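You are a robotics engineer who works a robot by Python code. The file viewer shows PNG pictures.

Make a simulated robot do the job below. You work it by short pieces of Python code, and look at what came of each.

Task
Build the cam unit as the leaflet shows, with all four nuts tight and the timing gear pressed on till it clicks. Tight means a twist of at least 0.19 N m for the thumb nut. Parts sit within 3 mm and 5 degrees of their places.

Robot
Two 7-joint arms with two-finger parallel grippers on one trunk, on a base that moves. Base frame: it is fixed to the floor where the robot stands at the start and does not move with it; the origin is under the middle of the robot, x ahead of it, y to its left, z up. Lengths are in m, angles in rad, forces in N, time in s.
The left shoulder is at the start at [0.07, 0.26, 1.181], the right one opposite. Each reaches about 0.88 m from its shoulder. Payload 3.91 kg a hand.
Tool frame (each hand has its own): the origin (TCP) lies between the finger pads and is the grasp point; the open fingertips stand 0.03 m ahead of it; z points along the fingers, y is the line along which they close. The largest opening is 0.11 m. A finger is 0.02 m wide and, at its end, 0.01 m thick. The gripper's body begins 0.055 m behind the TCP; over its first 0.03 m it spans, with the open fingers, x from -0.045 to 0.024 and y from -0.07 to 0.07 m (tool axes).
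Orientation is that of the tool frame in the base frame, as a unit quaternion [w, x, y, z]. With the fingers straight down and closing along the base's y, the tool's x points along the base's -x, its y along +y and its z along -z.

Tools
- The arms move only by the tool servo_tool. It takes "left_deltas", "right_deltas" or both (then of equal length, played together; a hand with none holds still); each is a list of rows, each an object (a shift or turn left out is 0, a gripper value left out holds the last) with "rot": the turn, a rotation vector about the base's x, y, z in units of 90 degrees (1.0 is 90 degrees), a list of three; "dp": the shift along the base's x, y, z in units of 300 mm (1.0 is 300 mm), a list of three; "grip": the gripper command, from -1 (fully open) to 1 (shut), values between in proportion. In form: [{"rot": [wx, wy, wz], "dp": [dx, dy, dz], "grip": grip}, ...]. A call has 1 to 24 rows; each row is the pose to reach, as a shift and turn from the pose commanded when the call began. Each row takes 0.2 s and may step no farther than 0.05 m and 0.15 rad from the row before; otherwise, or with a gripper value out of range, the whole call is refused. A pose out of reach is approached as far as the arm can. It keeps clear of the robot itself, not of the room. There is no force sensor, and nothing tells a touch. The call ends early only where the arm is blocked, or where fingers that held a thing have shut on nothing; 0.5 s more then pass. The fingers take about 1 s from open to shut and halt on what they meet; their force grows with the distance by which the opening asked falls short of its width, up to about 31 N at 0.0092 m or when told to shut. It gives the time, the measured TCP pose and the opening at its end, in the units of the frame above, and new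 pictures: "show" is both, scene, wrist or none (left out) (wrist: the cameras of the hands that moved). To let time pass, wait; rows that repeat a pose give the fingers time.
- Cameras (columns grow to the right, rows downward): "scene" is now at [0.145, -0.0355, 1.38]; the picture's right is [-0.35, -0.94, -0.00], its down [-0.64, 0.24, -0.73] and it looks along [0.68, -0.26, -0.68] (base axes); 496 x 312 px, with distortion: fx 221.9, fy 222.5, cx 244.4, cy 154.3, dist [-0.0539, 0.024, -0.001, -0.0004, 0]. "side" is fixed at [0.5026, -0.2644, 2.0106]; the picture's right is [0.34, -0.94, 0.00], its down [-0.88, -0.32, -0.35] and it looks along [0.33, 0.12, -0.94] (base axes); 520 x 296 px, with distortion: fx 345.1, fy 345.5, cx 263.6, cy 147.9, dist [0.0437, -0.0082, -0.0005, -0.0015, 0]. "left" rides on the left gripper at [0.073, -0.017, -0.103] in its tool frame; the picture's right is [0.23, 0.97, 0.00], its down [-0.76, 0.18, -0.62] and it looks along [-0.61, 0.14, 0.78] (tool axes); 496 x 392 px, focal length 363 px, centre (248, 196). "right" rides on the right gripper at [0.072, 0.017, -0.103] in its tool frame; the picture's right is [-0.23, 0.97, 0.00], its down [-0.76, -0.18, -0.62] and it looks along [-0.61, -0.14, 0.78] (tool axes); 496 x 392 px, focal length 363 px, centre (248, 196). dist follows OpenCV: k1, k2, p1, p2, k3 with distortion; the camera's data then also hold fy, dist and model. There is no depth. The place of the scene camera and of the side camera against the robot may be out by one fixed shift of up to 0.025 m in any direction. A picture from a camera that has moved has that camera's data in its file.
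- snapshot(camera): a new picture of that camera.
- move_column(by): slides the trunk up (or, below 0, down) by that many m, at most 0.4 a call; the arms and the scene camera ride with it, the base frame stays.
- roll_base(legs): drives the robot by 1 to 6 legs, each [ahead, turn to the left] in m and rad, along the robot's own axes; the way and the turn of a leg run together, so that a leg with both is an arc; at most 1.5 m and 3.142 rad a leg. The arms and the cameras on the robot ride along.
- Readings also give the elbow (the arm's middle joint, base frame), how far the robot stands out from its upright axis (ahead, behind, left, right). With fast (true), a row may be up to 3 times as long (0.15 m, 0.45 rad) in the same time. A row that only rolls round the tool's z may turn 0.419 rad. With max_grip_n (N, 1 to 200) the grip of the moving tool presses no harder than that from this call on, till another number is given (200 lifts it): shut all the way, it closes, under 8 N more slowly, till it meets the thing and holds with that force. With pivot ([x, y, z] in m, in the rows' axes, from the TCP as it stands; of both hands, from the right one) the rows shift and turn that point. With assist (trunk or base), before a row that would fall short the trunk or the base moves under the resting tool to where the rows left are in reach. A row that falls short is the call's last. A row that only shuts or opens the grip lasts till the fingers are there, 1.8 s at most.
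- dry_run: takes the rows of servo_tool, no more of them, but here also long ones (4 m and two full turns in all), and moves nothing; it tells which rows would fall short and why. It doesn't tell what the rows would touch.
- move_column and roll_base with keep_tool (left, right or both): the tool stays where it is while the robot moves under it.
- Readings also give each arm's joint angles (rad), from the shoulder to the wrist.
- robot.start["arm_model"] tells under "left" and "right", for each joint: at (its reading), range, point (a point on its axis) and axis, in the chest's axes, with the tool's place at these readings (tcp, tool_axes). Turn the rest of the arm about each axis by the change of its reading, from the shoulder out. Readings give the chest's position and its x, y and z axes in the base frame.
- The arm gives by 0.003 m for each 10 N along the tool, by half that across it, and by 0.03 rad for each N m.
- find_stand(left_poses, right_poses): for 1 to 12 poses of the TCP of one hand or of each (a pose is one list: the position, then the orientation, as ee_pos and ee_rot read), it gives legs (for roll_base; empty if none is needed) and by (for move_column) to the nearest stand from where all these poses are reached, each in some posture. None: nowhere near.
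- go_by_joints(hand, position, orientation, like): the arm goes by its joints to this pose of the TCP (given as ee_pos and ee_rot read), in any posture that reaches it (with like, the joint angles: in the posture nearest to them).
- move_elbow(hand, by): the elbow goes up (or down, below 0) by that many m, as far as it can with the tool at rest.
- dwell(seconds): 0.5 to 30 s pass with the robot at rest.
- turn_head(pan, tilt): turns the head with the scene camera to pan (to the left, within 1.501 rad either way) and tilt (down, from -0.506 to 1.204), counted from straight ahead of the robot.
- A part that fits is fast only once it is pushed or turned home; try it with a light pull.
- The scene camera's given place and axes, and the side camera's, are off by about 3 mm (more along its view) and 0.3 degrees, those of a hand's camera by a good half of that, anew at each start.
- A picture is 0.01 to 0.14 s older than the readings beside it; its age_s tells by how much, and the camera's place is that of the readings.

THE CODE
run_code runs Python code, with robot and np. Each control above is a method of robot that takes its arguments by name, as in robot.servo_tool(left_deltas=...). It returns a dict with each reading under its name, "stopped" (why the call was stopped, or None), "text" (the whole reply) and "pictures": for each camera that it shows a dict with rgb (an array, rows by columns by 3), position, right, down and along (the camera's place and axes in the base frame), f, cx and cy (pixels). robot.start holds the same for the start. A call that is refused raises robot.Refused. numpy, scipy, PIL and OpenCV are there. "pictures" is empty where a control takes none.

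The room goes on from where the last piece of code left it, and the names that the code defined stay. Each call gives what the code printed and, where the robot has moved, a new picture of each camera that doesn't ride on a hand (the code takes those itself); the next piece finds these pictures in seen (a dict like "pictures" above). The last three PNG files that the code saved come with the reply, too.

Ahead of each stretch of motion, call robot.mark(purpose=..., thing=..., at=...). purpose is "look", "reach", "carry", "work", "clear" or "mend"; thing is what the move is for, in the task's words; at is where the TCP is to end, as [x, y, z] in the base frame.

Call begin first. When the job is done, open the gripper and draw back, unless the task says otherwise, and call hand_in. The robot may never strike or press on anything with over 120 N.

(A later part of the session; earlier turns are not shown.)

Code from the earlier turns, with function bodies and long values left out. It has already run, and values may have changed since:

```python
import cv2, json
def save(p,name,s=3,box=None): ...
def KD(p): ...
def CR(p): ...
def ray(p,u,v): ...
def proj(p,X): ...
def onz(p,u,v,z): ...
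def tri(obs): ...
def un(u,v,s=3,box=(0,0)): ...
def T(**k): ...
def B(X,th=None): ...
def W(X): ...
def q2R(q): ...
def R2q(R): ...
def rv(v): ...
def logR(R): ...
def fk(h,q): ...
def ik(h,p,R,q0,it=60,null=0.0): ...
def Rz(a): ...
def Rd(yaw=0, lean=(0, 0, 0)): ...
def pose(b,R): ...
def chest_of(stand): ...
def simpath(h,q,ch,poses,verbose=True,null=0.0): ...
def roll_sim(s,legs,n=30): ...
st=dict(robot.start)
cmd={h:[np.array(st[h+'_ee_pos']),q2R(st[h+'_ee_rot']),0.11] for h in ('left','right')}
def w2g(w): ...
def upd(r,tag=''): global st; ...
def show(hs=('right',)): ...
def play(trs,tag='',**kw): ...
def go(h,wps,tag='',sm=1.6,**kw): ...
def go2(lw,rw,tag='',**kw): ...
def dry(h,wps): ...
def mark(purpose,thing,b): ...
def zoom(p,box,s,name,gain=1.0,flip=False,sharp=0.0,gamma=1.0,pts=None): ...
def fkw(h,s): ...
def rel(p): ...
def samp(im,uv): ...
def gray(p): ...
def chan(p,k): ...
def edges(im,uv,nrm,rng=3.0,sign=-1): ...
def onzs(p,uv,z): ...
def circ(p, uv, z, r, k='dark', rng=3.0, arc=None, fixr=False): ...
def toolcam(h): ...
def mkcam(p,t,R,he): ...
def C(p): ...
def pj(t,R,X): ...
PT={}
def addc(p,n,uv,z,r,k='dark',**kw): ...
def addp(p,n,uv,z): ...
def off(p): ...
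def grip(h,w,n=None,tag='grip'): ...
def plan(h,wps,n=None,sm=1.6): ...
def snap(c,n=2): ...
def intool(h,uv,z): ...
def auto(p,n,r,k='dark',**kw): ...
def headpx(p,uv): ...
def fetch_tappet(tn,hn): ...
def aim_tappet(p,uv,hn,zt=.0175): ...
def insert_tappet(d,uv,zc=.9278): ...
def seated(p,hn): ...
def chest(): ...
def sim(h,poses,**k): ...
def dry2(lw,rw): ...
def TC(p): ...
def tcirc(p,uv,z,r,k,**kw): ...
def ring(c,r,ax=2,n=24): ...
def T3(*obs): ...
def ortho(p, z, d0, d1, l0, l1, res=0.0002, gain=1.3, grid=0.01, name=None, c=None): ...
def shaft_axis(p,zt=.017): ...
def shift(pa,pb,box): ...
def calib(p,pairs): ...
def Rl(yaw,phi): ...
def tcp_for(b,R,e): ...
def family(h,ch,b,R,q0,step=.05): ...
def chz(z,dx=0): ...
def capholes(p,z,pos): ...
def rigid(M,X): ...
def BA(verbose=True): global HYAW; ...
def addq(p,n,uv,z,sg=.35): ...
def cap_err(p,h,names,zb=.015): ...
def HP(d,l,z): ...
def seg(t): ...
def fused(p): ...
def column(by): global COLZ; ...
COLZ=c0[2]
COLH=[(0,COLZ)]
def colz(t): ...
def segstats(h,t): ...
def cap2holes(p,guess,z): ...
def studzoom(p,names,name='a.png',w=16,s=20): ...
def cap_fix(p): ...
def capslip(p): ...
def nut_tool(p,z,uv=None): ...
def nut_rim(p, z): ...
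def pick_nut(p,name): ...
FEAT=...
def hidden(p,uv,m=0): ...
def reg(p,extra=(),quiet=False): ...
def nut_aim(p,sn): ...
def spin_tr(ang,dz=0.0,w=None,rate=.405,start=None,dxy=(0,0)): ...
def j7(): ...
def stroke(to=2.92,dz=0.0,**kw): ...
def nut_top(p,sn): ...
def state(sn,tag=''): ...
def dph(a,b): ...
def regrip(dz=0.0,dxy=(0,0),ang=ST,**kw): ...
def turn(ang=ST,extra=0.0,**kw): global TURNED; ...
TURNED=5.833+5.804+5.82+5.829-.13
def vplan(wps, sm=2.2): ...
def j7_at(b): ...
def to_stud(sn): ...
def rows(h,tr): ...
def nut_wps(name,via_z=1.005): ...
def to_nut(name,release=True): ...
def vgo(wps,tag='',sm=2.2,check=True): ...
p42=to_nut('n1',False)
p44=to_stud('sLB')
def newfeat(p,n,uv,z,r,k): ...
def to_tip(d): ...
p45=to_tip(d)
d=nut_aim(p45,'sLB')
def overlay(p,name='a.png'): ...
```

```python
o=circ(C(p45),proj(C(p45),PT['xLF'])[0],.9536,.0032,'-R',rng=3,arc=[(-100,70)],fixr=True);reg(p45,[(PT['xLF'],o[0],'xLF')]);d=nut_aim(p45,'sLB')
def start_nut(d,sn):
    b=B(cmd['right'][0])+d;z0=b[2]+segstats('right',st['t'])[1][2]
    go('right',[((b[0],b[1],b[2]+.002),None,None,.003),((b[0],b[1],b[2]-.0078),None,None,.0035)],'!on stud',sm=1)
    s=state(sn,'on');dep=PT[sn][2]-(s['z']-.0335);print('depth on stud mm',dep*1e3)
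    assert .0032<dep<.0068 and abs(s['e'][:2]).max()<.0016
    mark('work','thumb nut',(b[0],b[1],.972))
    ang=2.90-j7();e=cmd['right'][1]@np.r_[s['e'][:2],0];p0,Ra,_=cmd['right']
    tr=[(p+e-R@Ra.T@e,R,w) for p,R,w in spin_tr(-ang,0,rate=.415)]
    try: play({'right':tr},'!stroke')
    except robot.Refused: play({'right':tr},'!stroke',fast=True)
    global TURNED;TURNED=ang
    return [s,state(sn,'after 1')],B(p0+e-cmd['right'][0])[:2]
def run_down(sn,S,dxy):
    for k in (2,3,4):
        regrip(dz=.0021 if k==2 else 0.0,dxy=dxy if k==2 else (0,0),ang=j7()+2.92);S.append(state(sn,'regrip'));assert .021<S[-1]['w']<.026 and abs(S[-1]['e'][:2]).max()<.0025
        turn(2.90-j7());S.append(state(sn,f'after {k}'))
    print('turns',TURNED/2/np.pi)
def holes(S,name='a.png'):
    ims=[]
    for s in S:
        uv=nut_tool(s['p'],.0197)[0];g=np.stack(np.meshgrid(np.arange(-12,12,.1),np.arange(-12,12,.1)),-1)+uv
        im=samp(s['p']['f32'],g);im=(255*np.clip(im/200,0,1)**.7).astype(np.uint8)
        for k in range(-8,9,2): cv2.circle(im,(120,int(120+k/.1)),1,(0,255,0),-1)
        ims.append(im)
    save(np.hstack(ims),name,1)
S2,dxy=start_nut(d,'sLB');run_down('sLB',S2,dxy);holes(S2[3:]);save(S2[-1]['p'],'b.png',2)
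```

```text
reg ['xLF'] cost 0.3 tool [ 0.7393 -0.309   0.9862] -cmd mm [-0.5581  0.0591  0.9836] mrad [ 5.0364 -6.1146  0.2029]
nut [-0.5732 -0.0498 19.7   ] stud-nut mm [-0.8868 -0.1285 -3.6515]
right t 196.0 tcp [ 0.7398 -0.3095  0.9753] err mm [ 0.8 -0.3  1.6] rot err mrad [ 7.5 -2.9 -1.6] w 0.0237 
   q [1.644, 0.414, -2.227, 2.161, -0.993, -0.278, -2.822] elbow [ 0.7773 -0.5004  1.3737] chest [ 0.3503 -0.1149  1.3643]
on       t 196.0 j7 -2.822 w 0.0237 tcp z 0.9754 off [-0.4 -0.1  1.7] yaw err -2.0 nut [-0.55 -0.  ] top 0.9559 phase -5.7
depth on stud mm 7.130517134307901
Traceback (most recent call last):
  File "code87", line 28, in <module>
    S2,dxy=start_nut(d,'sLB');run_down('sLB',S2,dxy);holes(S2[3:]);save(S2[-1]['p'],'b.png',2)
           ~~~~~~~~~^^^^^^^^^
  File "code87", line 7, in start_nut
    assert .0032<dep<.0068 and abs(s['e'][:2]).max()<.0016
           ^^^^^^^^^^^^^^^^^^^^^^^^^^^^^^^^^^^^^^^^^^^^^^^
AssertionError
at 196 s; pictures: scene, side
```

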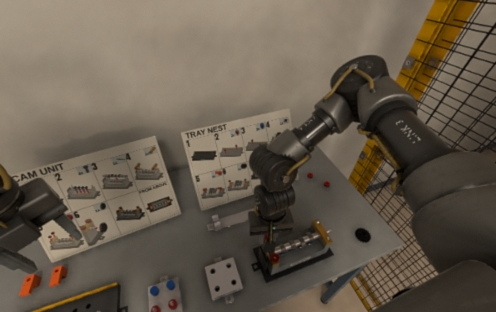

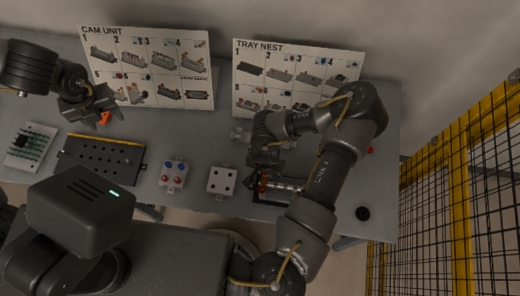

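```python
def first_stroke(sn,s):
    b=B(cmd['right'][0]);mark('work','thumb nut',(b[0],b[1],.972))
    ang=2.90-j7();e=cmd['right'][1]@np.r_[s['e'][:2],0];p0,Ra,_=cmd['right']
    tr=[(p+e-R@Ra.T@e,R,w) for p,R,w in spin_tr(-ang,float(np.clip(s['off'][2]-.0031,-.0015,.001)),rate=.415)]
    try: play({'right':tr},'!stroke')
    except robot.Refused: play({'right':tr},'!stroke',fast=True)
    global TURNED;TURNED=ang
    return [s,state(sn,'after 1')],B(p0+e-cmd['right'][0])[:2]
S2,dxy=first_stroke('sLB',state('sLB','on'))
regrip(dz=S2[-1]['off'][2]-.0013,dxy=dxy,ang=j7()+2.92);S2.append(state('sLB','regrip'));assert .021<S2[-1]['w']<.026
turn(2.90-j7());S2.append(state('sLB','after 2'));holes(S2);overlay(S2[-1]['p'],'b.png')
```

```text
on       t 196.0 j7 -2.822 w 0.0237 tcp z 0.9754 off [-0.4 -0.1  1.7] yaw err -2.0 nut [-0.56 -0.01] top 0.9559 phase -5.7
after 1  t 199.4 j7 2.875 w 0.0237 tcp z 0.9759 off [-0.4  0.3  3.6] yaw err 3.0 nut [-0.62 -0.03] top 0.9565 phase -5.5
regrip   t 204.2 j7 -2.889 w 0.0223 tcp z 0.9761 off [-0.7  0.   1.5] yaw err -0.3 nut [-0.69 -0.04] top 0.9572 phase 4.1
after 2  t 207.7 j7 2.873 w 0.0223 tcp z 0.9748 off [-0.7  0.3  1.1] yaw err -0.9 nut [-0.68 -0.07] top 0.9558 phase 4.0
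at 208 s; pictures: scene, side, a.png, b.png
```

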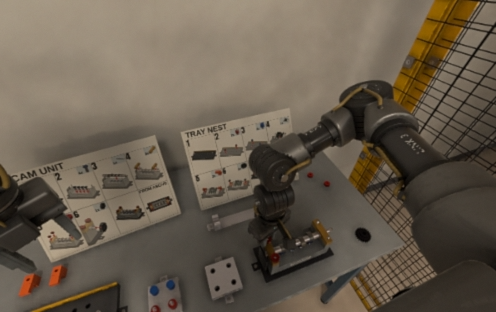

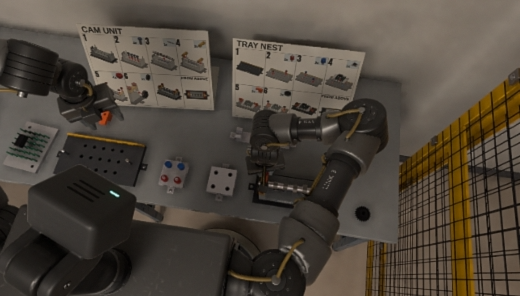

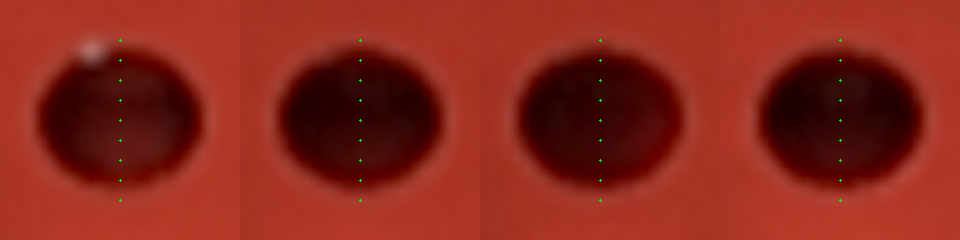

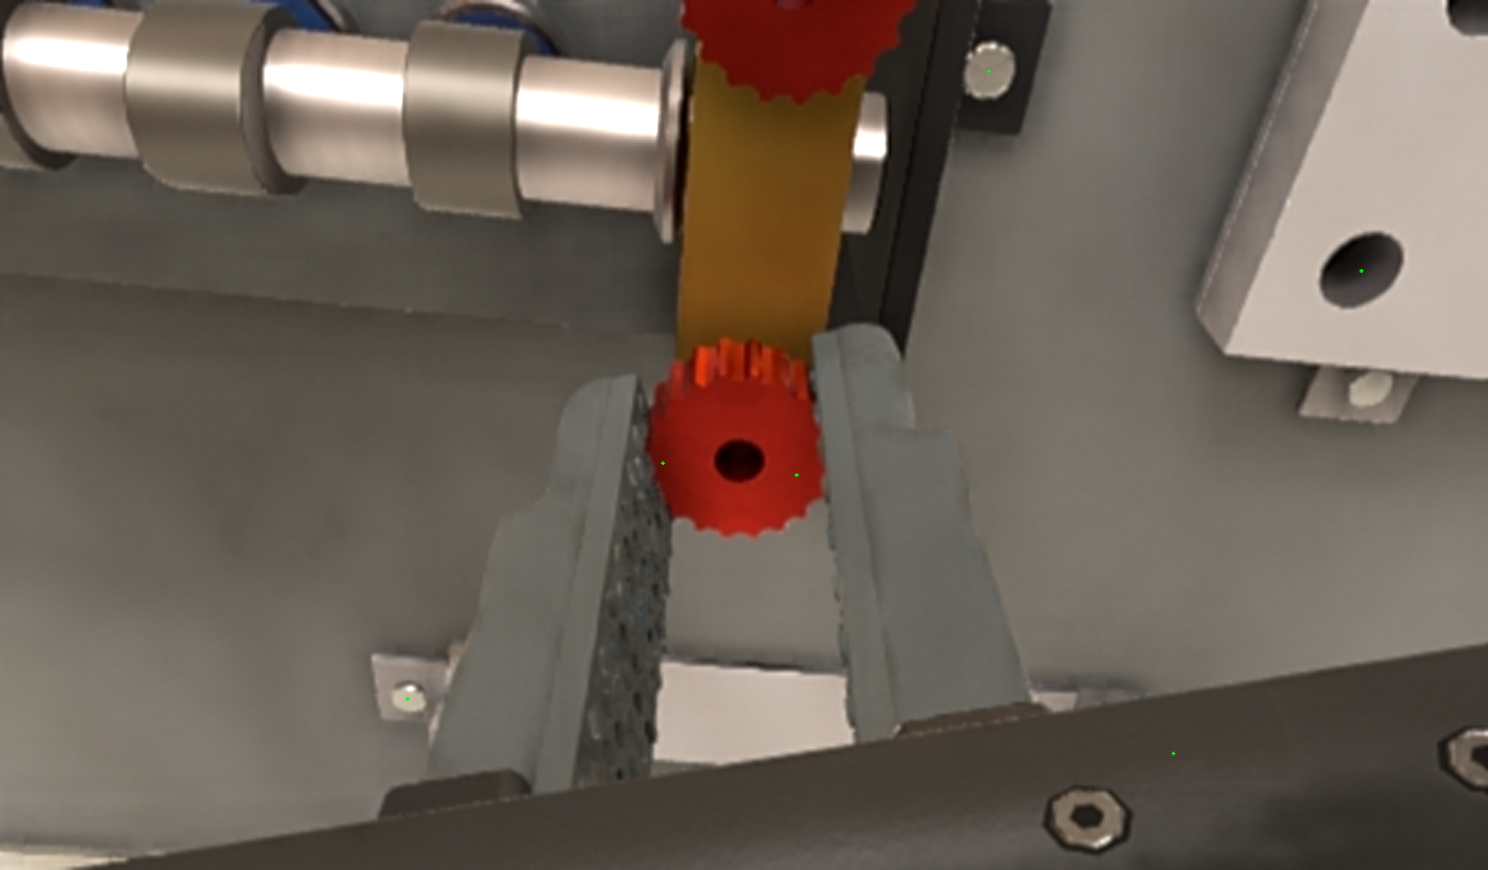

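```python
def strokes(sn,S,ks):
    for k in ks:
        regrip(ang=j7()+2.92);S.append(state(sn,'regrip'));assert .021<S[-1]['w']<.026 and abs(S[-1]['e'][:2]).max()<.0028
        turn(2.91-j7());S.append(state(sn,f'after {k}'));print('   turns %.2f'%(TURNED/2/np.pi),'elbow',B(st['right_elbow']))
        assert B(st['right_elbow'])[1]>-.755
def finish(sn,S,ang=1.9):
    regrip(ang=ang+.45);S.append(state(sn,'regrip'));assert .021<S[-1]['w']<.026
    turn(ang,extra=.0001,rate=.3);S.append(state(sn,'tighten'))
    play({'right':[(cmd['right'][0],Rz(-.1)@cmd['right'][1],0.0)]},'!twist');S.append(state(sn,'twist'));print('knurl moved',round(dph(S[-2],S[-1]),1),'of -5.7')
strokes('sLB',S2,(3,4));finish('sLB',S2);holes([S2[i] for i in(5,7,8,9,10)])
```

```text
regrip   t 212.2 j7 -2.904 w 0.0238 tcp z 0.9749 off [-0.6 -0.3  1.2] yaw err 1.2 nut [-0.25 -0.02] top 0.9556 phase -5.8
after 3  t 215.7 j7 2.890 w 0.0238 tcp z 0.9741 off [-0.3  0.1  1.3] yaw err -4.3 nut [-0.29 -0.01] top 0.9550 phase -6.2
   turns 2.76 elbow [ 0.7662 -0.524   1.3212]
regrip   t 220.1 j7 -2.899 w 0.0238 tcp z 0.9739 off [-0.3 -0.1  1.2] yaw err -2.5 nut [ 0.27 -0.03] top 0.9541 phase 2.5
after 4  t 223.6 j7 2.882 w 0.0237 tcp z 0.9733 off [-0.2  0.5  1.4] yaw err -1.4 nut [0.25 0.01] top 0.9537 phase 3.7
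   turns 3.68 elbow [ 0.7636 -0.5258  1.3226]
regrip   t 226.3 j7 0.536 w 0.0237 tcp z 0.9727 off [0.2 0.2 0.8] yaw err 4.1 nut [-2.25 -0.08] top 0.9559 phase -5.4
tighten  t 228.6 j7 2.436 w 0.0232 tcp z 0.9728 off [-1.5 -0.9  1.2] yaw err 0.8 nut [-2.11 -0.09] top 0.9541 phase -4.8
twist    t 229.2 j7 2.534 w 0.0232 tcp z 0.9715 off [-1.5 -0.1 -0.2] yaw err 3.7 nut [-2.04 -0.08] top 0.9532 phase -4.6
knurl moved 0.1 of -5.7
at 229 s; pictures: scene, side, a.png
```

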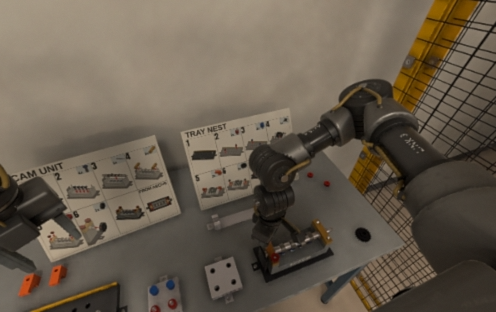

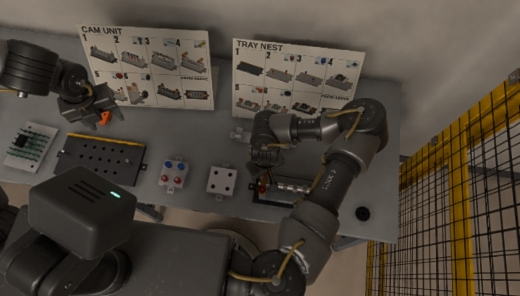

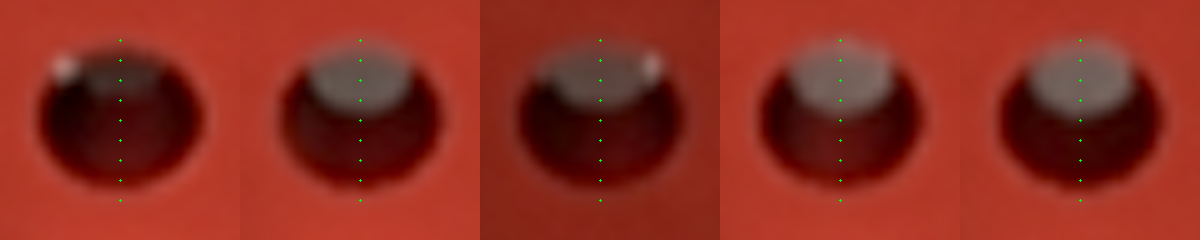

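```python
def twist(sn,S,a):
    global TURNED
    play({'right':spin_tr(-a,0,rate=.15) if a>.14 else [(cmd['right'][0],Rz(-a)@cmd['right'][1],0.0)]},'!twist');TURNED+=a;S.append(state(sn,'twist'));print('knurl moved',round(dph(S[-2],S[-1]),1),'of',round(-np.degrees(a),1),'turns %.2f'%(TURNED/2/np.pi))
twist('sLB',S2,.24);twist('sLB',S2,.12)
save(np.hstack([zoom(x['p'],(195,85,300,190),4,None,1.5) for x in S2[-4:]]),'a.png',1);overlay(S2[-1]['p'],'b.png')
```

```text
twist    t 230.3 j7 2.770 w 0.0232 tcp z 0.9724 off [-1.6 -0.3  0.8] yaw err 5.2 nut [-2.03 -0.09] top 0.9538 phase -4.6
knurl moved -0.0 of -13.8 turns 4.02
twist    t 230.8 j7 2.892 w 0.0232 tcp z 0.9726 off [-1.8 -0.   1. ] yaw err 5.4 nut [-1.97 -0.11] top 0.9538 phase -4.8
knurl moved -0.2 of -6.9 turns 4.04
at 231 s; pictures: scene, side, a.png, b.png
```

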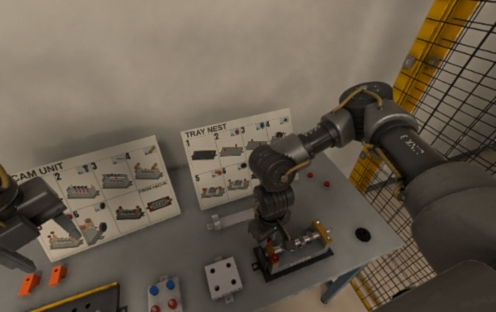

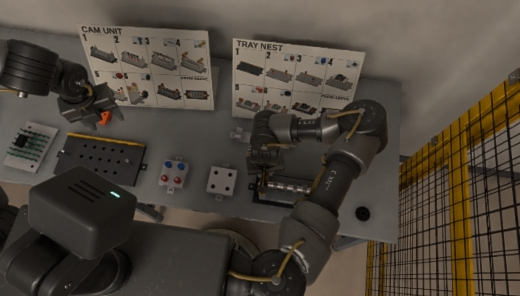

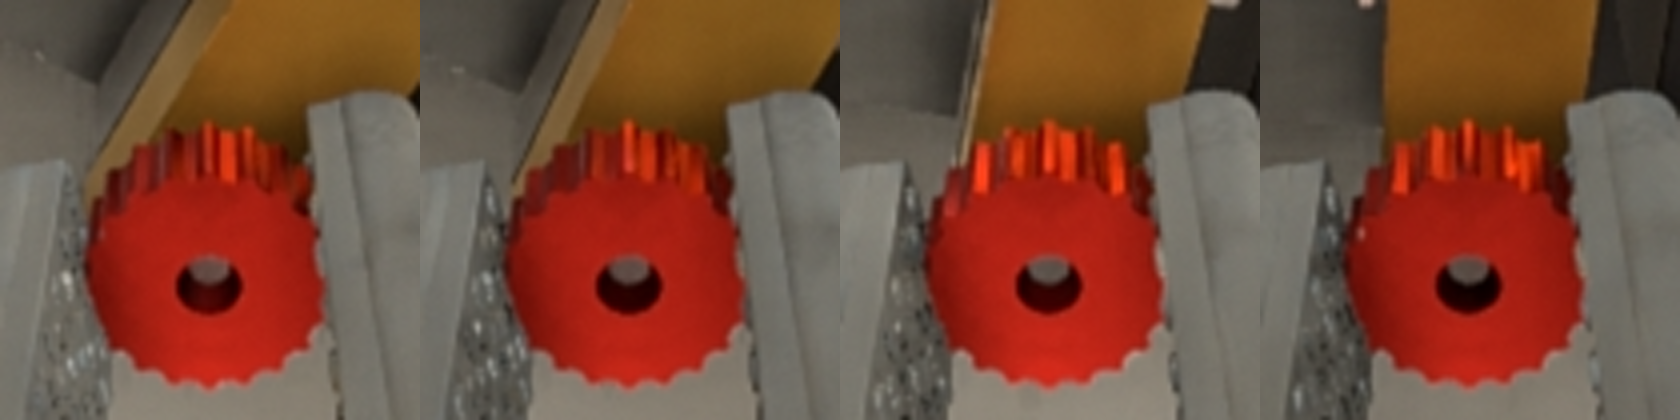

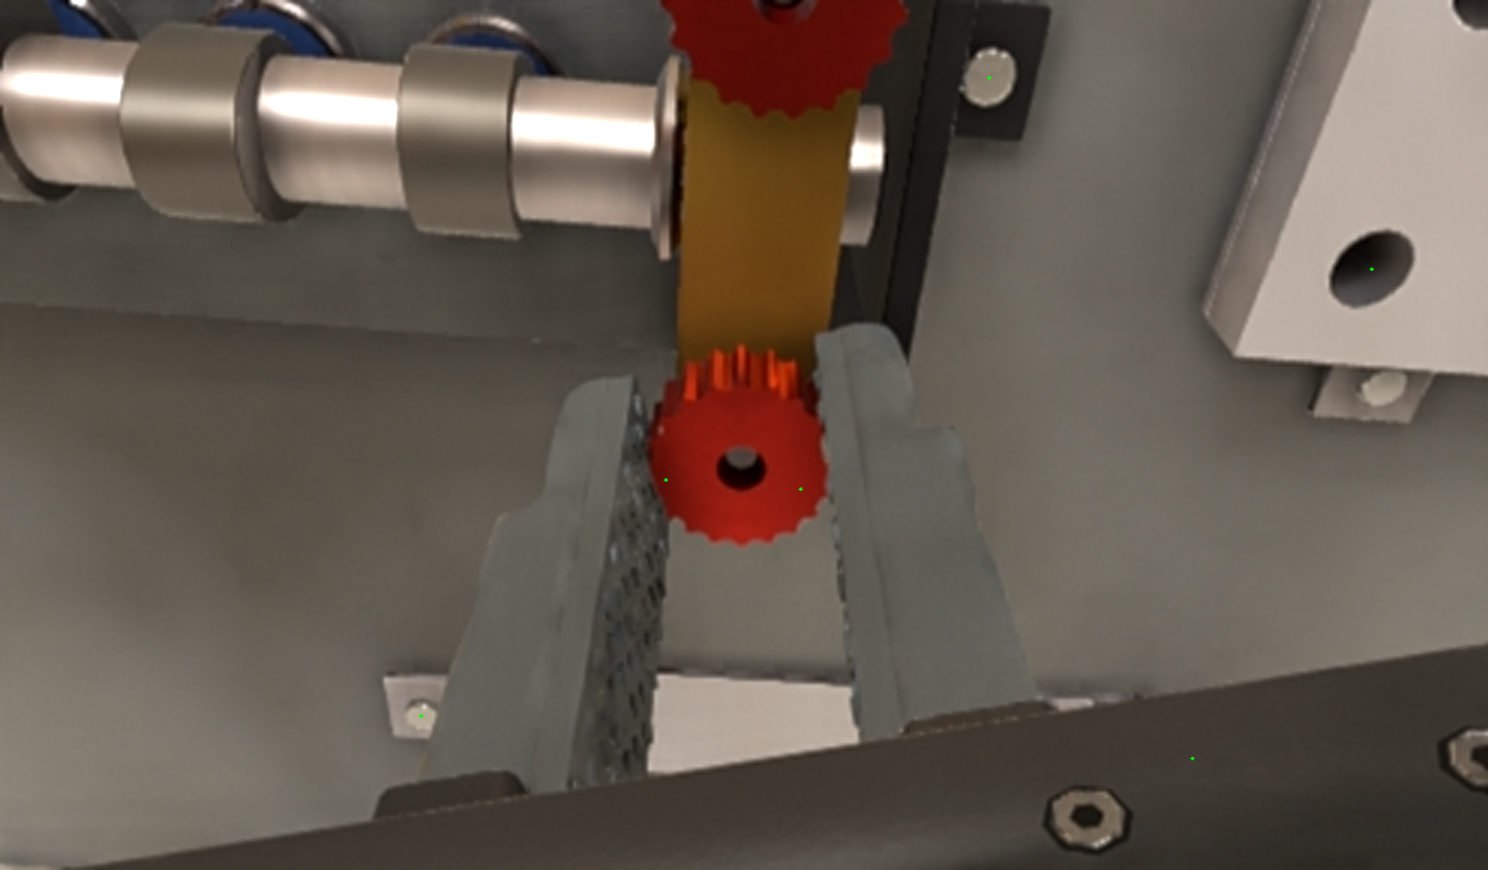

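```python
regrip(ang=2.4);S2.append(state('sLB','regrip'));assert .021<S2[-1]['w']<.026
twist('sLB',S2,.6)
for k in range(3):
    if abs(dph(S2[-2],S2[-1]))>1.5 or S2[-1]['yaw']>.013: break
    twist('sLB',S2,.45)
holes(S2[-3:])
```

```text
regrip   t 233.8 j7 0.499 w 0.0229 tcp z 0.9729 off [-0.3  0.6  1.3] yaw err 4.0 nut [-1.23  0.03] top 0.9556 phase 6.8
twist    t 235.2 j7 1.096 w 0.0234 tcp z 0.9721 off [-0.3 -0.4  0.5] yaw err 1.7 nut [-1.45  0.05] top 0.9540 phase -2.8
knurl moved 8.4 of -34.4 turns 4.14
at 235 s; pictures: scene, side, a.png
```

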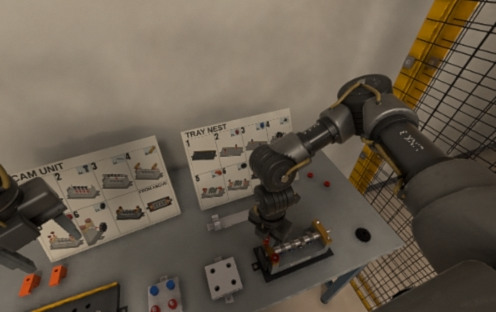

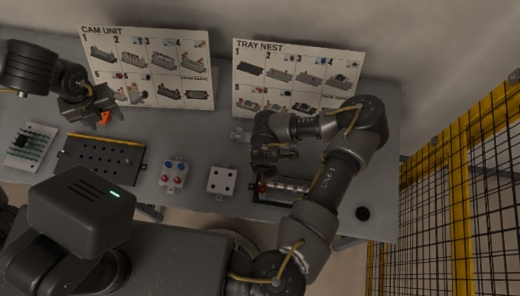

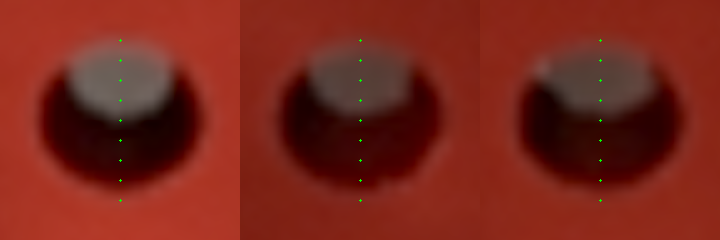

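```python
import inspect
print(j7(),cmd['right'],st['t'])
for s in S2: print({k:(np.round(v,4) if not isinstance(v,dict) else '') for k,v in s.items()})
```

```text
1.096 [array([ 0.7858, -0.1586,  0.9716]), array([[ 0.6609, -0.7505,  0.0037],
       [-0.7505, -0.6609,  0.0018],
       [ 0.0011, -0.004 , -1.    ]]), 0.0] 235.2
{'p': '', 'ph': np.float64(-5.6791), 'e': array([-0.0006, -0.    ,  0.0197]), 'z': np.float64(0.9754), 'top': np.float64(0.9559), 'off': array([-0.0004, -0.0001,  0.0017]), 'yaw': np.float64(-0.002), 'j7': np.float64(-2.822), 'w': np.float64(0.0237)}
{'p': '', 'ph': np.float64(-5.4569), 'e': array([-0.0006, -0.    ,  0.0197]), 'z': np.float64(0.9759), 'top': np.float64(0.9565), 'off': array([-0.0004,  0.0003,  0.0036]), 'yaw': np.float64(0.003), 'j7': np.float64(2.875), 'w': np.float64(0.0237)}
{'p': '', 'ph': np.float64(4.095), 'e': array([-0.0007, -0.    ,  0.0197]), 'z': np.float64(0.9761), 'top': np.float64(0.9572), 'off': array([-0.0007,  0.    ,  0.0015]), 'yaw': np.float64(-0.0003), 'j7': np.float64(-2.889), 'w': np.float64(0.0223)}
{'p': '', 'ph': np.float64(3.9675), 'e': array([-0.0007, -0.0001,  0.0197]), 'z': np.float64(0.9748), 'top': np.float64(0.9558), 'off': array([-0.0007,  0.0003,  0.0011]), 'yaw': np.float64(-0.0009), 'j7': np.float64(2.873), 'w': np.float64(0.0223)}
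{'p': '', 'ph': np.float64(-5.8355), 'e': array([-0.0002, -0.    ,  0.0197]), 'z': np.float64(0.9749), 'top': np.float64(0.9556), 'off': array([-0.0006, -0.0003,  0.0012]), 'yaw': np.float64(0.0012), 'j7': np.float64(-2.904), 'w': np.float64(0.0238)}
{'p': '', 'ph': np.float64(-6.2145), 'e': array([-0.0003, -0.    ,  0.0197]), 'z': np.float64(0.9741), 'top': np.float64(0.955), 'off': array([-0.0003,  0.0001,  0.0013]), 'yaw': np.float64(-0.0043), 'j7': np.float64(2.89), 'w': np.float64(0.0238)}
{'p': '', 'ph': np.float64(2.5323), 'e': array([ 0.0003, -0.    ,  0.0197]), 'z': np.float64(0.9739), 'top': np.float64(0.9541), 'off': array([-0.0003, -0.0001,  0.0012]), 'yaw': np.float64(-0.0025), 'j7': np.float64(-2.899), 'w': np.float64(0.0238)}
{'p': '', 'ph': np.float64(3.6677), 'e': array([0.0002, 0.    , 0.0197]), 'z': np.float64(0.9733), 'top': np.float64(0.9537), 'off': array([-0.0002,  0.0005,  0.0014]), 'yaw': np.float64(-0.0014), 'j7': np.float64(2.882), 'w': np.float64(0.0237)}
{'p': '', 'ph': np.float64(-5.3516), 'e': array([-0.0022, -0.0001,  0.0197]), 'z': np.float64(0.9727), 'top': np.float64(0.9559), 'off': array([0.0002, 0.0002, 0.0008]), 'yaw': np.float64(0.0041), 'j7': np.float64(0.536), 'w': np.float64(0.0237)}
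{'p': '', 'ph': np.float64(-4.7527), 'e': array([-0.0021, -0.0001,  0.0197]), 'z': np.float64(0.9728), 'top': np.float64(0.9541), 'off': array([-0.0015, -0.0009,  0.0012]), 'yaw': np.float64(0.0008), 'j7': np.float64(2.436), 'w': np.float64(0.0232)}
{'p': '', 'ph': np.float64(-4.6203), 'e': array([-0.002 , -0.0001,  0.0197]), 'z': np.float64(0.9715), 'top': np.float64(0.9532), 'off': array([-0.0015, -0.0001, -0.0002]), 'yaw': np.float64(0.0037), 'j7': np.float64(2.534), 'w': np.float64(0.0232)}
{'p': '', 'ph': np.float64(-4.6233), 'e': array([-0.002 , -0.0001,  0.0197]), 'z': np.float64(0.9724), 'top': np.float64(0.9538), 'off': array([-0.0016, -0.0003,  0.0008]), 'yaw': np.float64(0.0052), 'j7': np.float64(2.77), 'w': np.float64(0.0232)}
{'p': '', 'ph': np.float64(-4.8063), 'e': array([-0.002 , -0.0001,  0.0197]), 'z': np.float64(0.9726), 'top': np.float64(0.9538), 'off': array([-0.0018, -0.    ,  0.001 ]), 'yaw': np.float64(0.0054), 'j7': np.float64(2.892), 'w': np.float64(0.0232)}
{'p': '', 'ph': np.float64(6.8371), 'e': array([-0.0012,  0.    ,  0.0197]), 'z': np.float64(0.9729), 'top': np.float64(0.9556), 'off': array([-0.0003,  0.0006,  0.0013]), 'yaw': np.float64(0.004), 'j7': np.float64(0.499), 'w': np.float64(0.0229)}
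{'p': '', 'ph': np.float64(-2.7969), 'e': array([-0.0015,  0.0001,  0.0197]), 'z': np.float64(0.9721), 'top': np.float64(0.954), 'off': array([-0.0003, -0.0004,  0.0005]), 'yaw': np.float64(0.0017), 'j7': np.float64(1.096), 'w': np.float64(0.0234)}
at 235 s; pictures: none, as the robot has not moved
```

```python
b=B(cmd['right'][0]);mark('work','thumb nut',b)
twist('sLB',S2,.12)
twist('sLB',S2,.12)
holes(S2[-4:])
```

```text
twist    t 235.8 j7 1.216 w 0.023 tcp z 0.9723 off [-0.2 -0.7  0.7] yaw err -0.5 nut [-1.53  0.03] top 0.9537 phase 8.6
knurl moved -6.6 of -6.9 turns 4.16
twist    t 236.4 j7 1.325 w 0.0226 tcp z 0.9728 off [-0.1 -0.8  1.1] yaw err 16.4 nut [-1.51  0.01] top 0.9540 phase 2.8
knurl moved -5.9 of -6.9 turns 4.18
at 236 s; pictures: scene, side, a.png
```

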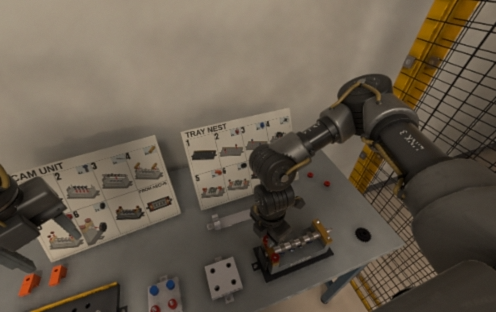

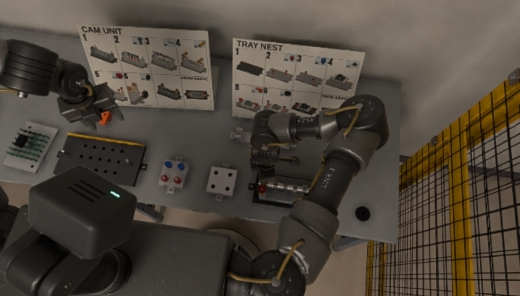

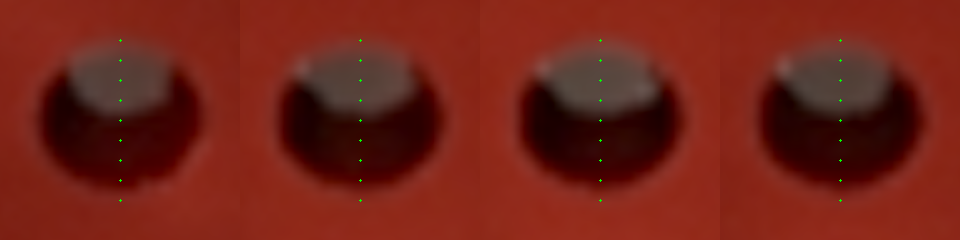

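```python
print({k:B(v).round(4) for k,v in PT.items() if k[0] in 'ns'})
print(B(st['right_elbow']),COLZ,COLH)
```

```text
{'n2': array([ 0.8255, -0.4012,  0.8633]), 'n1': array([ 0.8343, -0.3352,  0.8634]), 'n4': array([ 0.9072, -0.6648,  0.8634]), 'screwR': array([ 0.8895, -0.3901,  0.853 ]), 'sRF': array([ 0.6819, -0.4847,  0.949 ]), 'sRB': array([ 0.7378, -0.4853,  0.949 ]), 'sLF': array([ 0.6832, -0.3088,  0.949 ]), 'sLB': array([ 0.7391, -0.3093,  0.949 ]), 'n3': array([ 0.9728, -0.6253,  0.8634]), 'scR': array([ 0.7091, -0.5288,  0.8558]), 'scL': array([ 0.7114, -0.2647,  0.8558])}
[ 0.7691 -0.5221  1.331 ] 1.3614666666666664 [(0, np.float64(1.2814666666666665)), (113.10000000000001, np.float64(1.1714666666666664)), (119.60000000000001, np.float64(1.3614666666666664))]
at 236 s; pictures: none, as the robot has not moved
```

```python
q=np.array(st['right_joint angles']);q[6]=0;Ru=Rz(j7())@cmd['right'][1]
print(chest()[0])
for z in (1.361,1.32,1.29):
    print(z)
    simpath('right',q,chz(z+chest()[0][2]-1.361),[('up',(.7395,-.3095,1.0),Ru),('n4up',(.907,-.665,.96),Ru),('n4',(.907,-.665,.883),Ru),('RFup',(.682,-.485,1.017),Ru),('RF',(.682,-.485,.972),Ru),('n3up',(.973,-.625,.96),Ru),('n3',(.973,-.625,.883),Ru),('RBup',(.738,-.485,1.017),Ru),('RB',(.738,-.485,.972),Ru)])
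```

```text
[ 0.3642 -0.0435  1.3613]
1.361
up       err 0.0000 q [ 1.6   0.49 -2.03  2.2  -1.19 -0.24  0.06] elbow [ 0.768 -0.524  1.356] j5 [ 0.757 -0.309  1.265] lmin -0.524
n4up     err 0.0000 q [ 1.55  0.83 -2.23  1.03 -0.97  0.32 -1.3 ] elbow [ 0.695 -0.634  1.338] j5 [ 0.899 -0.643  1.224] lmin -0.666
n4       err 0.0000 q [ 1.35  0.73 -2.23  0.81 -0.83  0.38 -1.31] elbow [ 0.709 -0.605  1.279] j5 [ 0.898 -0.638  1.145] lmin -0.666
RFup     err 0.0001 q [ 1.68  1.09 -2.12  2.37 -1.21 -0.28 -0.38] elbow [ 0.621 -0.695  1.368] j5 [ 0.702 -0.493  1.282] lmin -0.700
RF       err 0.0000 q [ 1.55  1.06 -2.14  2.28 -1.11 -0.37 -0.47] elbow [ 0.628 -0.691  1.341] j5 [ 0.707 -0.498  1.234] lmin -0.694
n3up     err 0.0001 q [ 1.47  0.56 -2.26  0.62 -1.01  0.52 -1.36] elbow [ 0.751 -0.552  1.309] j5 [ 0.963 -0.589  1.217] lmin -0.691
n3       err 0.0001 q [ 1.24  0.4  -2.51  0.27 -0.73  0.81 -1.19] elbow [ 0.749 -0.503  1.223] j5 [ 0.95  -0.574  1.126] lmin -0.626
RBup     err 0.0000 q [ 1.36  1.06 -1.6   2.18 -1.45 -0.21 -0.5 ] elbow [ 0.627 -0.688  1.317] j5 [ 0.752 -0.493  1.283] lmin -0.688
RB       err 0.0000 q [ 1.26  1.04 -1.64  2.09 -1.35 -0.3  -0.58] elbow [ 0.627 -0.684  1.293] j5 [ 0.757 -0.498  1.236] lmin -0.687
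1.32
up       err 0.0000 q [ 1.69  0.5  -1.99  2.27 -1.22 -0.15  0.12] elbow [ 0.766 -0.527  1.349] j5 [ 0.75  -0.309  1.267] lmin -0.527
n4up     err 0.0000 q [ 1.65  0.86 -2.21  1.09 -1.06  0.31 -1.31] elbow [ 0.687 -0.643  1.322] j5 [ 0.9   -0.644  1.224] lmin -0.666
n4       err 0.0000 q [ 1.46  0.79 -2.21  0.94 -0.91  0.33 -1.32] elbow [ 0.701 -0.623  1.27 ] j5 [ 0.899 -0.642  1.146] lmin -0.666
RFup     err 0.0000 q [ 1.81  1.11 -2.08  2.45 -1.29 -0.16 -0.31] elbow [ 0.613 -0.699  1.351] j5 [ 0.694 -0.489  1.284] lmin -0.704
RF       err 0.0000 q [ 1.67  1.09 -2.12  2.37 -1.2  -0.29 -0.39] elbow [ 0.622 -0.695  1.324] j5 [ 0.702 -0.494  1.236] lmin -0.698
n3up     err 0.0002 q [ 1.57  0.61 -2.23  0.73 -1.09  0.48 -1.36] elbow [ 0.746 -0.567  1.3  ] j5 [ 0.964 -0.591  1.219] lmin -0.696
n3       err 0.0001 q [ 1.37  0.49 -2.31  0.47 -0.94  0.61 -1.35] elbow [ 0.754 -0.531  1.232] j5 [ 0.961 -0.583  1.137] lmin -0.626
RBup     err 0.0001 q [ 1.67  1.06 -1.87  2.25 -1.37 -0.09 -0.44] elbow [ 0.632 -0.688  1.332] j5 [ 0.744 -0.489  1.284] lmin -0.688
RB       err 0.0000 q [ 1.56  1.04 -1.9   2.18 -1.29 -0.2  -0.5 ] elbow [ 0.637 -0.685  1.307] j5 [ 0.751 -0.493  1.238] lmin -0.687
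1.29
up       err 0.0000 q [ 1.76  0.51 -1.96  2.31 -1.24 -0.07  0.15] elbow [ 0.761 -0.53   1.344] j5 [ 0.745 -0.31   1.267] lmin -0.530
n4up     err 0.0000 q [ 1.71  0.88 -2.2   1.13 -1.13  0.3  -1.32] elbow [ 0.682 -0.647  1.31 ] j5 [ 0.9   -0.644  1.224] lmin -0.666
n4       err 0.0000 q [ 1.53  0.82 -2.2   1.01 -0.98  0.31 -1.32] elbow [ 0.696 -0.633  1.261] j5 [ 0.9   -0.643  1.147] lmin -0.666
RFup     err 0.0000 q [ 1.9   1.12 -2.06  2.49 -1.34 -0.06 -0.27] elbow [ 0.607 -0.701  1.338] j5 [ 0.686 -0.487  1.284] lmin -0.707
RF       err 0.0000 q [ 1.76  1.1  -2.1   2.42 -1.26 -0.21 -0.34] elbow [ 0.616 -0.698  1.312] j5 [ 0.697 -0.491  1.238] lmin -0.700
n3up     err 0.0002 q [ 1.63  0.63 -2.22  0.78 -1.14  0.46 -1.37] elbow [ 0.742 -0.574  1.291] j5 [ 0.964 -0.592  1.219] lmin -0.699
n3       err 0.0000 q [ 1.45  0.55 -2.25  0.59 -1.01  0.53 -1.37] elbow [ 0.751 -0.549  1.231] j5 [ 0.963 -0.588  1.14 ] lmin -0.626
RBup     err 0.0001 q [ 1.8   1.06 -1.92  2.28 -1.38 -0.01 -0.41] elbow [ 0.628 -0.689  1.327] j5 [ 0.739 -0.486  1.285] lmin -0.689
RB       err 0.0000 q [ 1.68  1.05 -1.95  2.23 -1.3  -0.13 -0.45] elbow [ 0.635 -0.686  1.303] j5 [ 0.747 -0.49   1.239] lmin -0.688
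at 236 s; pictures: none, as the robot has not moved
```

```python
p=to_nut('n4');print(B(st['right_elbow']),j7())
save(p['rgb'],'a.png',2)
```

```text
right t 237.2 tcp [ 0.7397 -0.3091  0.9725] err mm [0.2 0.3 0.9] rot err mrad [-0.1  6.9 -2.3] w 0.0363 
   q [1.534, 0.473, -2.049, 2.145, -1.162, -0.288, 1.342] elbow [ 0.7682 -0.5182  1.3353] chest [ 0.3488 -0.1136  1.3614]
turn 2.811895604767212
19 every row is in reach
right t 241.4 tcp [ 0.9071 -0.664   0.9162] err mm [-0.5  0.8  1.2] rot err mrad [-3.2 -7.9 -2.2] w 0.0433 
   q [1.454, 0.78, -2.248, 0.944, -0.871, 0.339, -2.772] elbow [ 0.7025 -0.6203  1.3095] chest [ 0.3488 -0.1136  1.3622]
tool [ 0.9068 -0.6647  0.9166] -cmd mm [-0.7374  0.0794  1.603 ] mrad [-2.756  -7.5167 -1.2607]
[ 0.7025 -0.6203  1.3095] -2.772
at 241 s; pictures: scene, side, a.png
```

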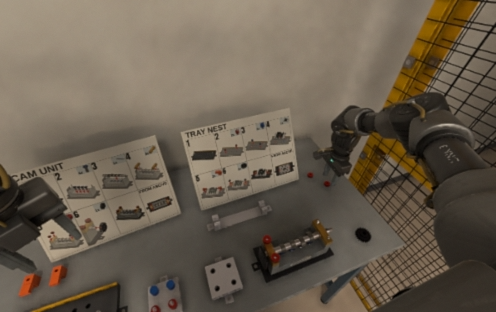

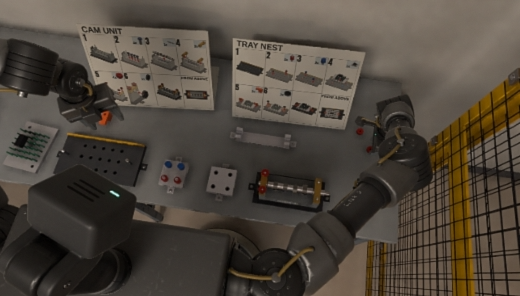

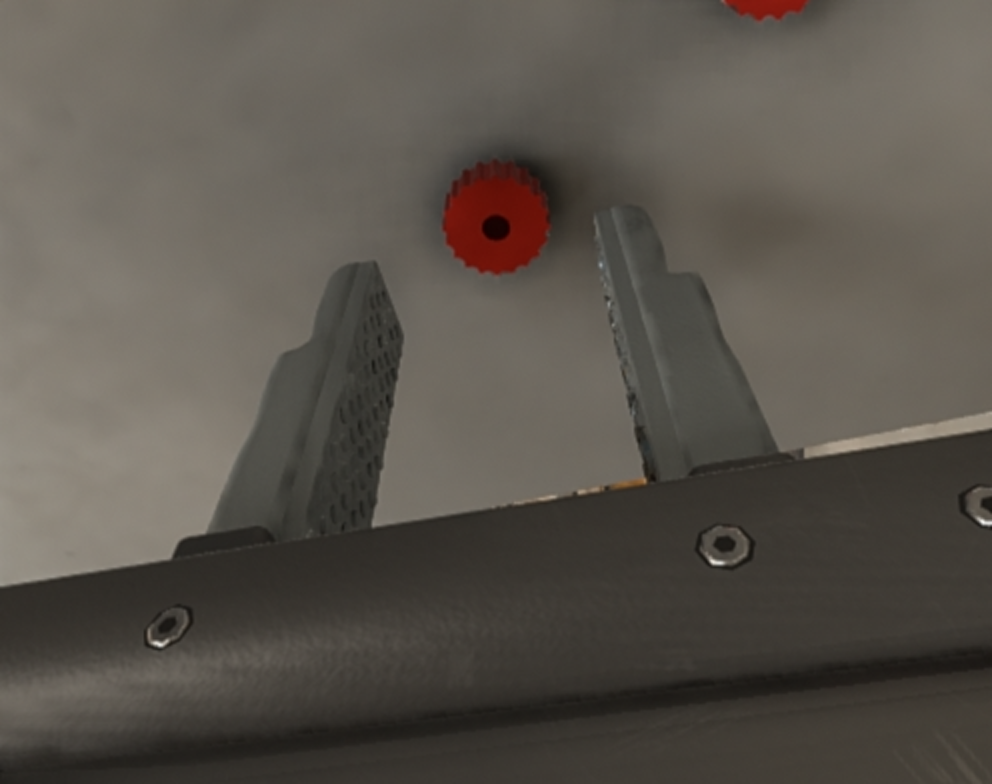

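```python
pn4=p
o=circ(C(p),proj(C(p),PT['n4'])[0],PT['n4'][2],.0031,'-R',rng=4);print(o[1],B(PT['n4']))
assert np.linalg.norm(o[1]-B(PT['n4']))<.003
q=pick_nut(p,'n4');save(q['rgb'],'a.png',2)
```

```text
[ 0.9078 -0.665   0.8634] [ 0.9072 -0.6648  0.8634]
right t 242.9 tcp [ 0.9086 -0.6643  0.8824] err mm [0.1 0.8 1. ] rot err mrad [-0.1 -5.5 -2.2] w 0.0406 
   q [1.36, 0.723, -2.253, 0.822, -0.808, 0.386, -2.777] elbow [ 0.7114 -0.6035  1.282 ] chest [ 0.3487 -0.114   1.3622]
nut in tool [-1.6549 -0.8044 21.2123] [-0.7404 -0.5801 19.7   ]
right t 244.1 tcp [ 0.9076 -0.6669  0.882 ] err mm [-0.8 -1.2  0.6] rot err mrad [-0.1 -5.5 -2.2] w 0.0236 
   q [1.36, 0.723, -2.255, 0.817, -0.808, 0.391, -2.78] elbow [ 0.7109 -0.6036  1.2825] chest [ 0.3487 -0.1138  1.3622]
held [-0.8621 -0.4102 22.2198] [ 0.6332 -0.0475 19.7   ] -6.309572680357433
at 244 s; pictures: scene, side, a.png
```

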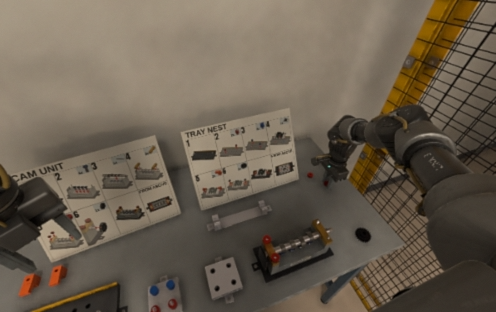

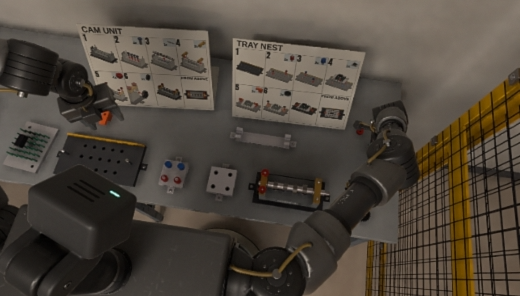

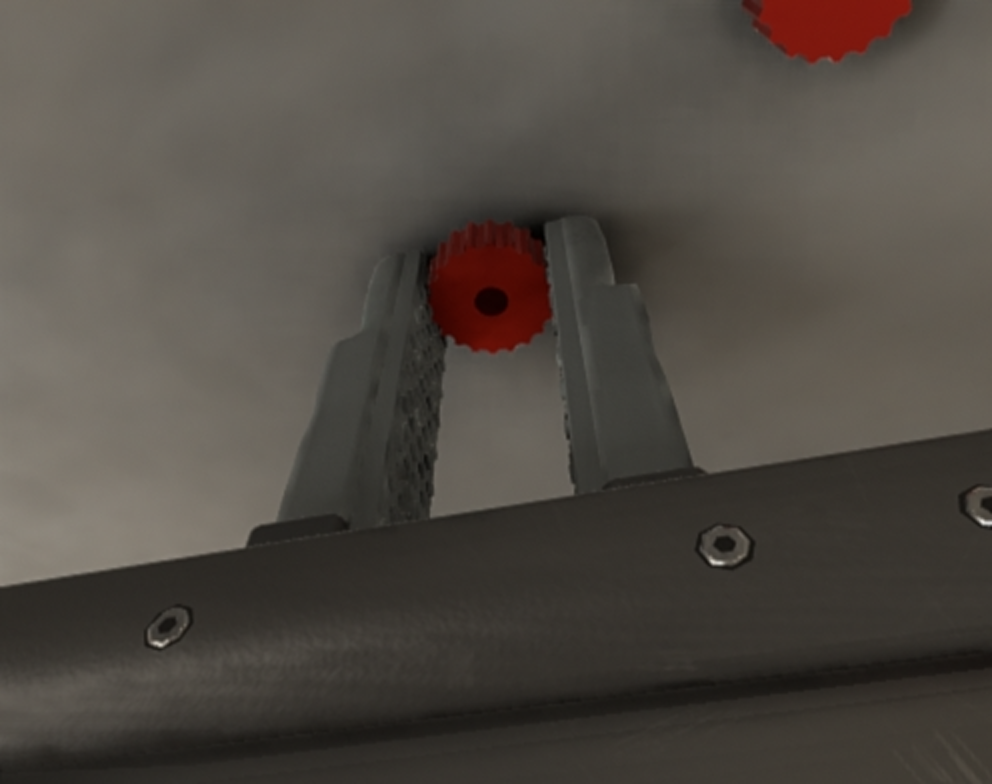

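```python
p=to_stud('sRF');d=nut_aim(p,'sRF');print(B(st['right_elbow']))
save(p['rgb'],'c.png',2)
studzoom(p,['sRF','sRB'])
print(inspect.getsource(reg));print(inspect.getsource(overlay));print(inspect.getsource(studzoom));print(list(FEAT))
```

```text
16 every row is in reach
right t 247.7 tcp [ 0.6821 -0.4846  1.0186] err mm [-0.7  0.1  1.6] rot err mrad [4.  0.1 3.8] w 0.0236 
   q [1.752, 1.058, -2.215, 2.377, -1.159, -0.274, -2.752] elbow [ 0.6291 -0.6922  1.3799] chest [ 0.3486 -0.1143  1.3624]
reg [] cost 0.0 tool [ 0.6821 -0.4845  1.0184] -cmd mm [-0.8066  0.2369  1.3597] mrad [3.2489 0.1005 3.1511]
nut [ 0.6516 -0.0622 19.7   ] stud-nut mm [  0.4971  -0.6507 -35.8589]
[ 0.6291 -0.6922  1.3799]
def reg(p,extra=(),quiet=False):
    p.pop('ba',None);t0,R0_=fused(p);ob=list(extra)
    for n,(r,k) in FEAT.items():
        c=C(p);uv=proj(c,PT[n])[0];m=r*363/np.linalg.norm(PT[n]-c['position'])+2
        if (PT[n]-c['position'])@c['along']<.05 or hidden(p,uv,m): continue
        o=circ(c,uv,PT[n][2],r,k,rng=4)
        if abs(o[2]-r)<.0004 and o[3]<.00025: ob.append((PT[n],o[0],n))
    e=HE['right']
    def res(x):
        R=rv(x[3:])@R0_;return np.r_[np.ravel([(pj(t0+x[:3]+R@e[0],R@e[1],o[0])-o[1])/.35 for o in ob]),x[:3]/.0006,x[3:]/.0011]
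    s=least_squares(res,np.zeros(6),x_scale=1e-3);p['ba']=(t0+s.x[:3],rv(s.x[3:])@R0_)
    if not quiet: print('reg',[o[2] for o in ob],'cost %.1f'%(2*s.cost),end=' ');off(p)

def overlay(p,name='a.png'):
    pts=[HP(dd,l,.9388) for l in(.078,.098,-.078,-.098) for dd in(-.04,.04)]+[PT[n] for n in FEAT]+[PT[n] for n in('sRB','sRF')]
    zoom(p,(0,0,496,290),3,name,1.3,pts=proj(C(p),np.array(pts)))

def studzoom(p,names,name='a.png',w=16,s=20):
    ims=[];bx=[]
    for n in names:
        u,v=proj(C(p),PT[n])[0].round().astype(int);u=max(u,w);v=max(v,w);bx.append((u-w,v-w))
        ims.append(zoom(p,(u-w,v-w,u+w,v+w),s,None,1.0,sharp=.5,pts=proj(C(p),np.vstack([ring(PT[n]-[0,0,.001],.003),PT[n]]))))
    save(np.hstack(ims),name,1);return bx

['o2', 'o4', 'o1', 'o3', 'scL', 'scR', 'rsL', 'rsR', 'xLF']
at 248 s; pictures: scene, side, c.png, a.png
```

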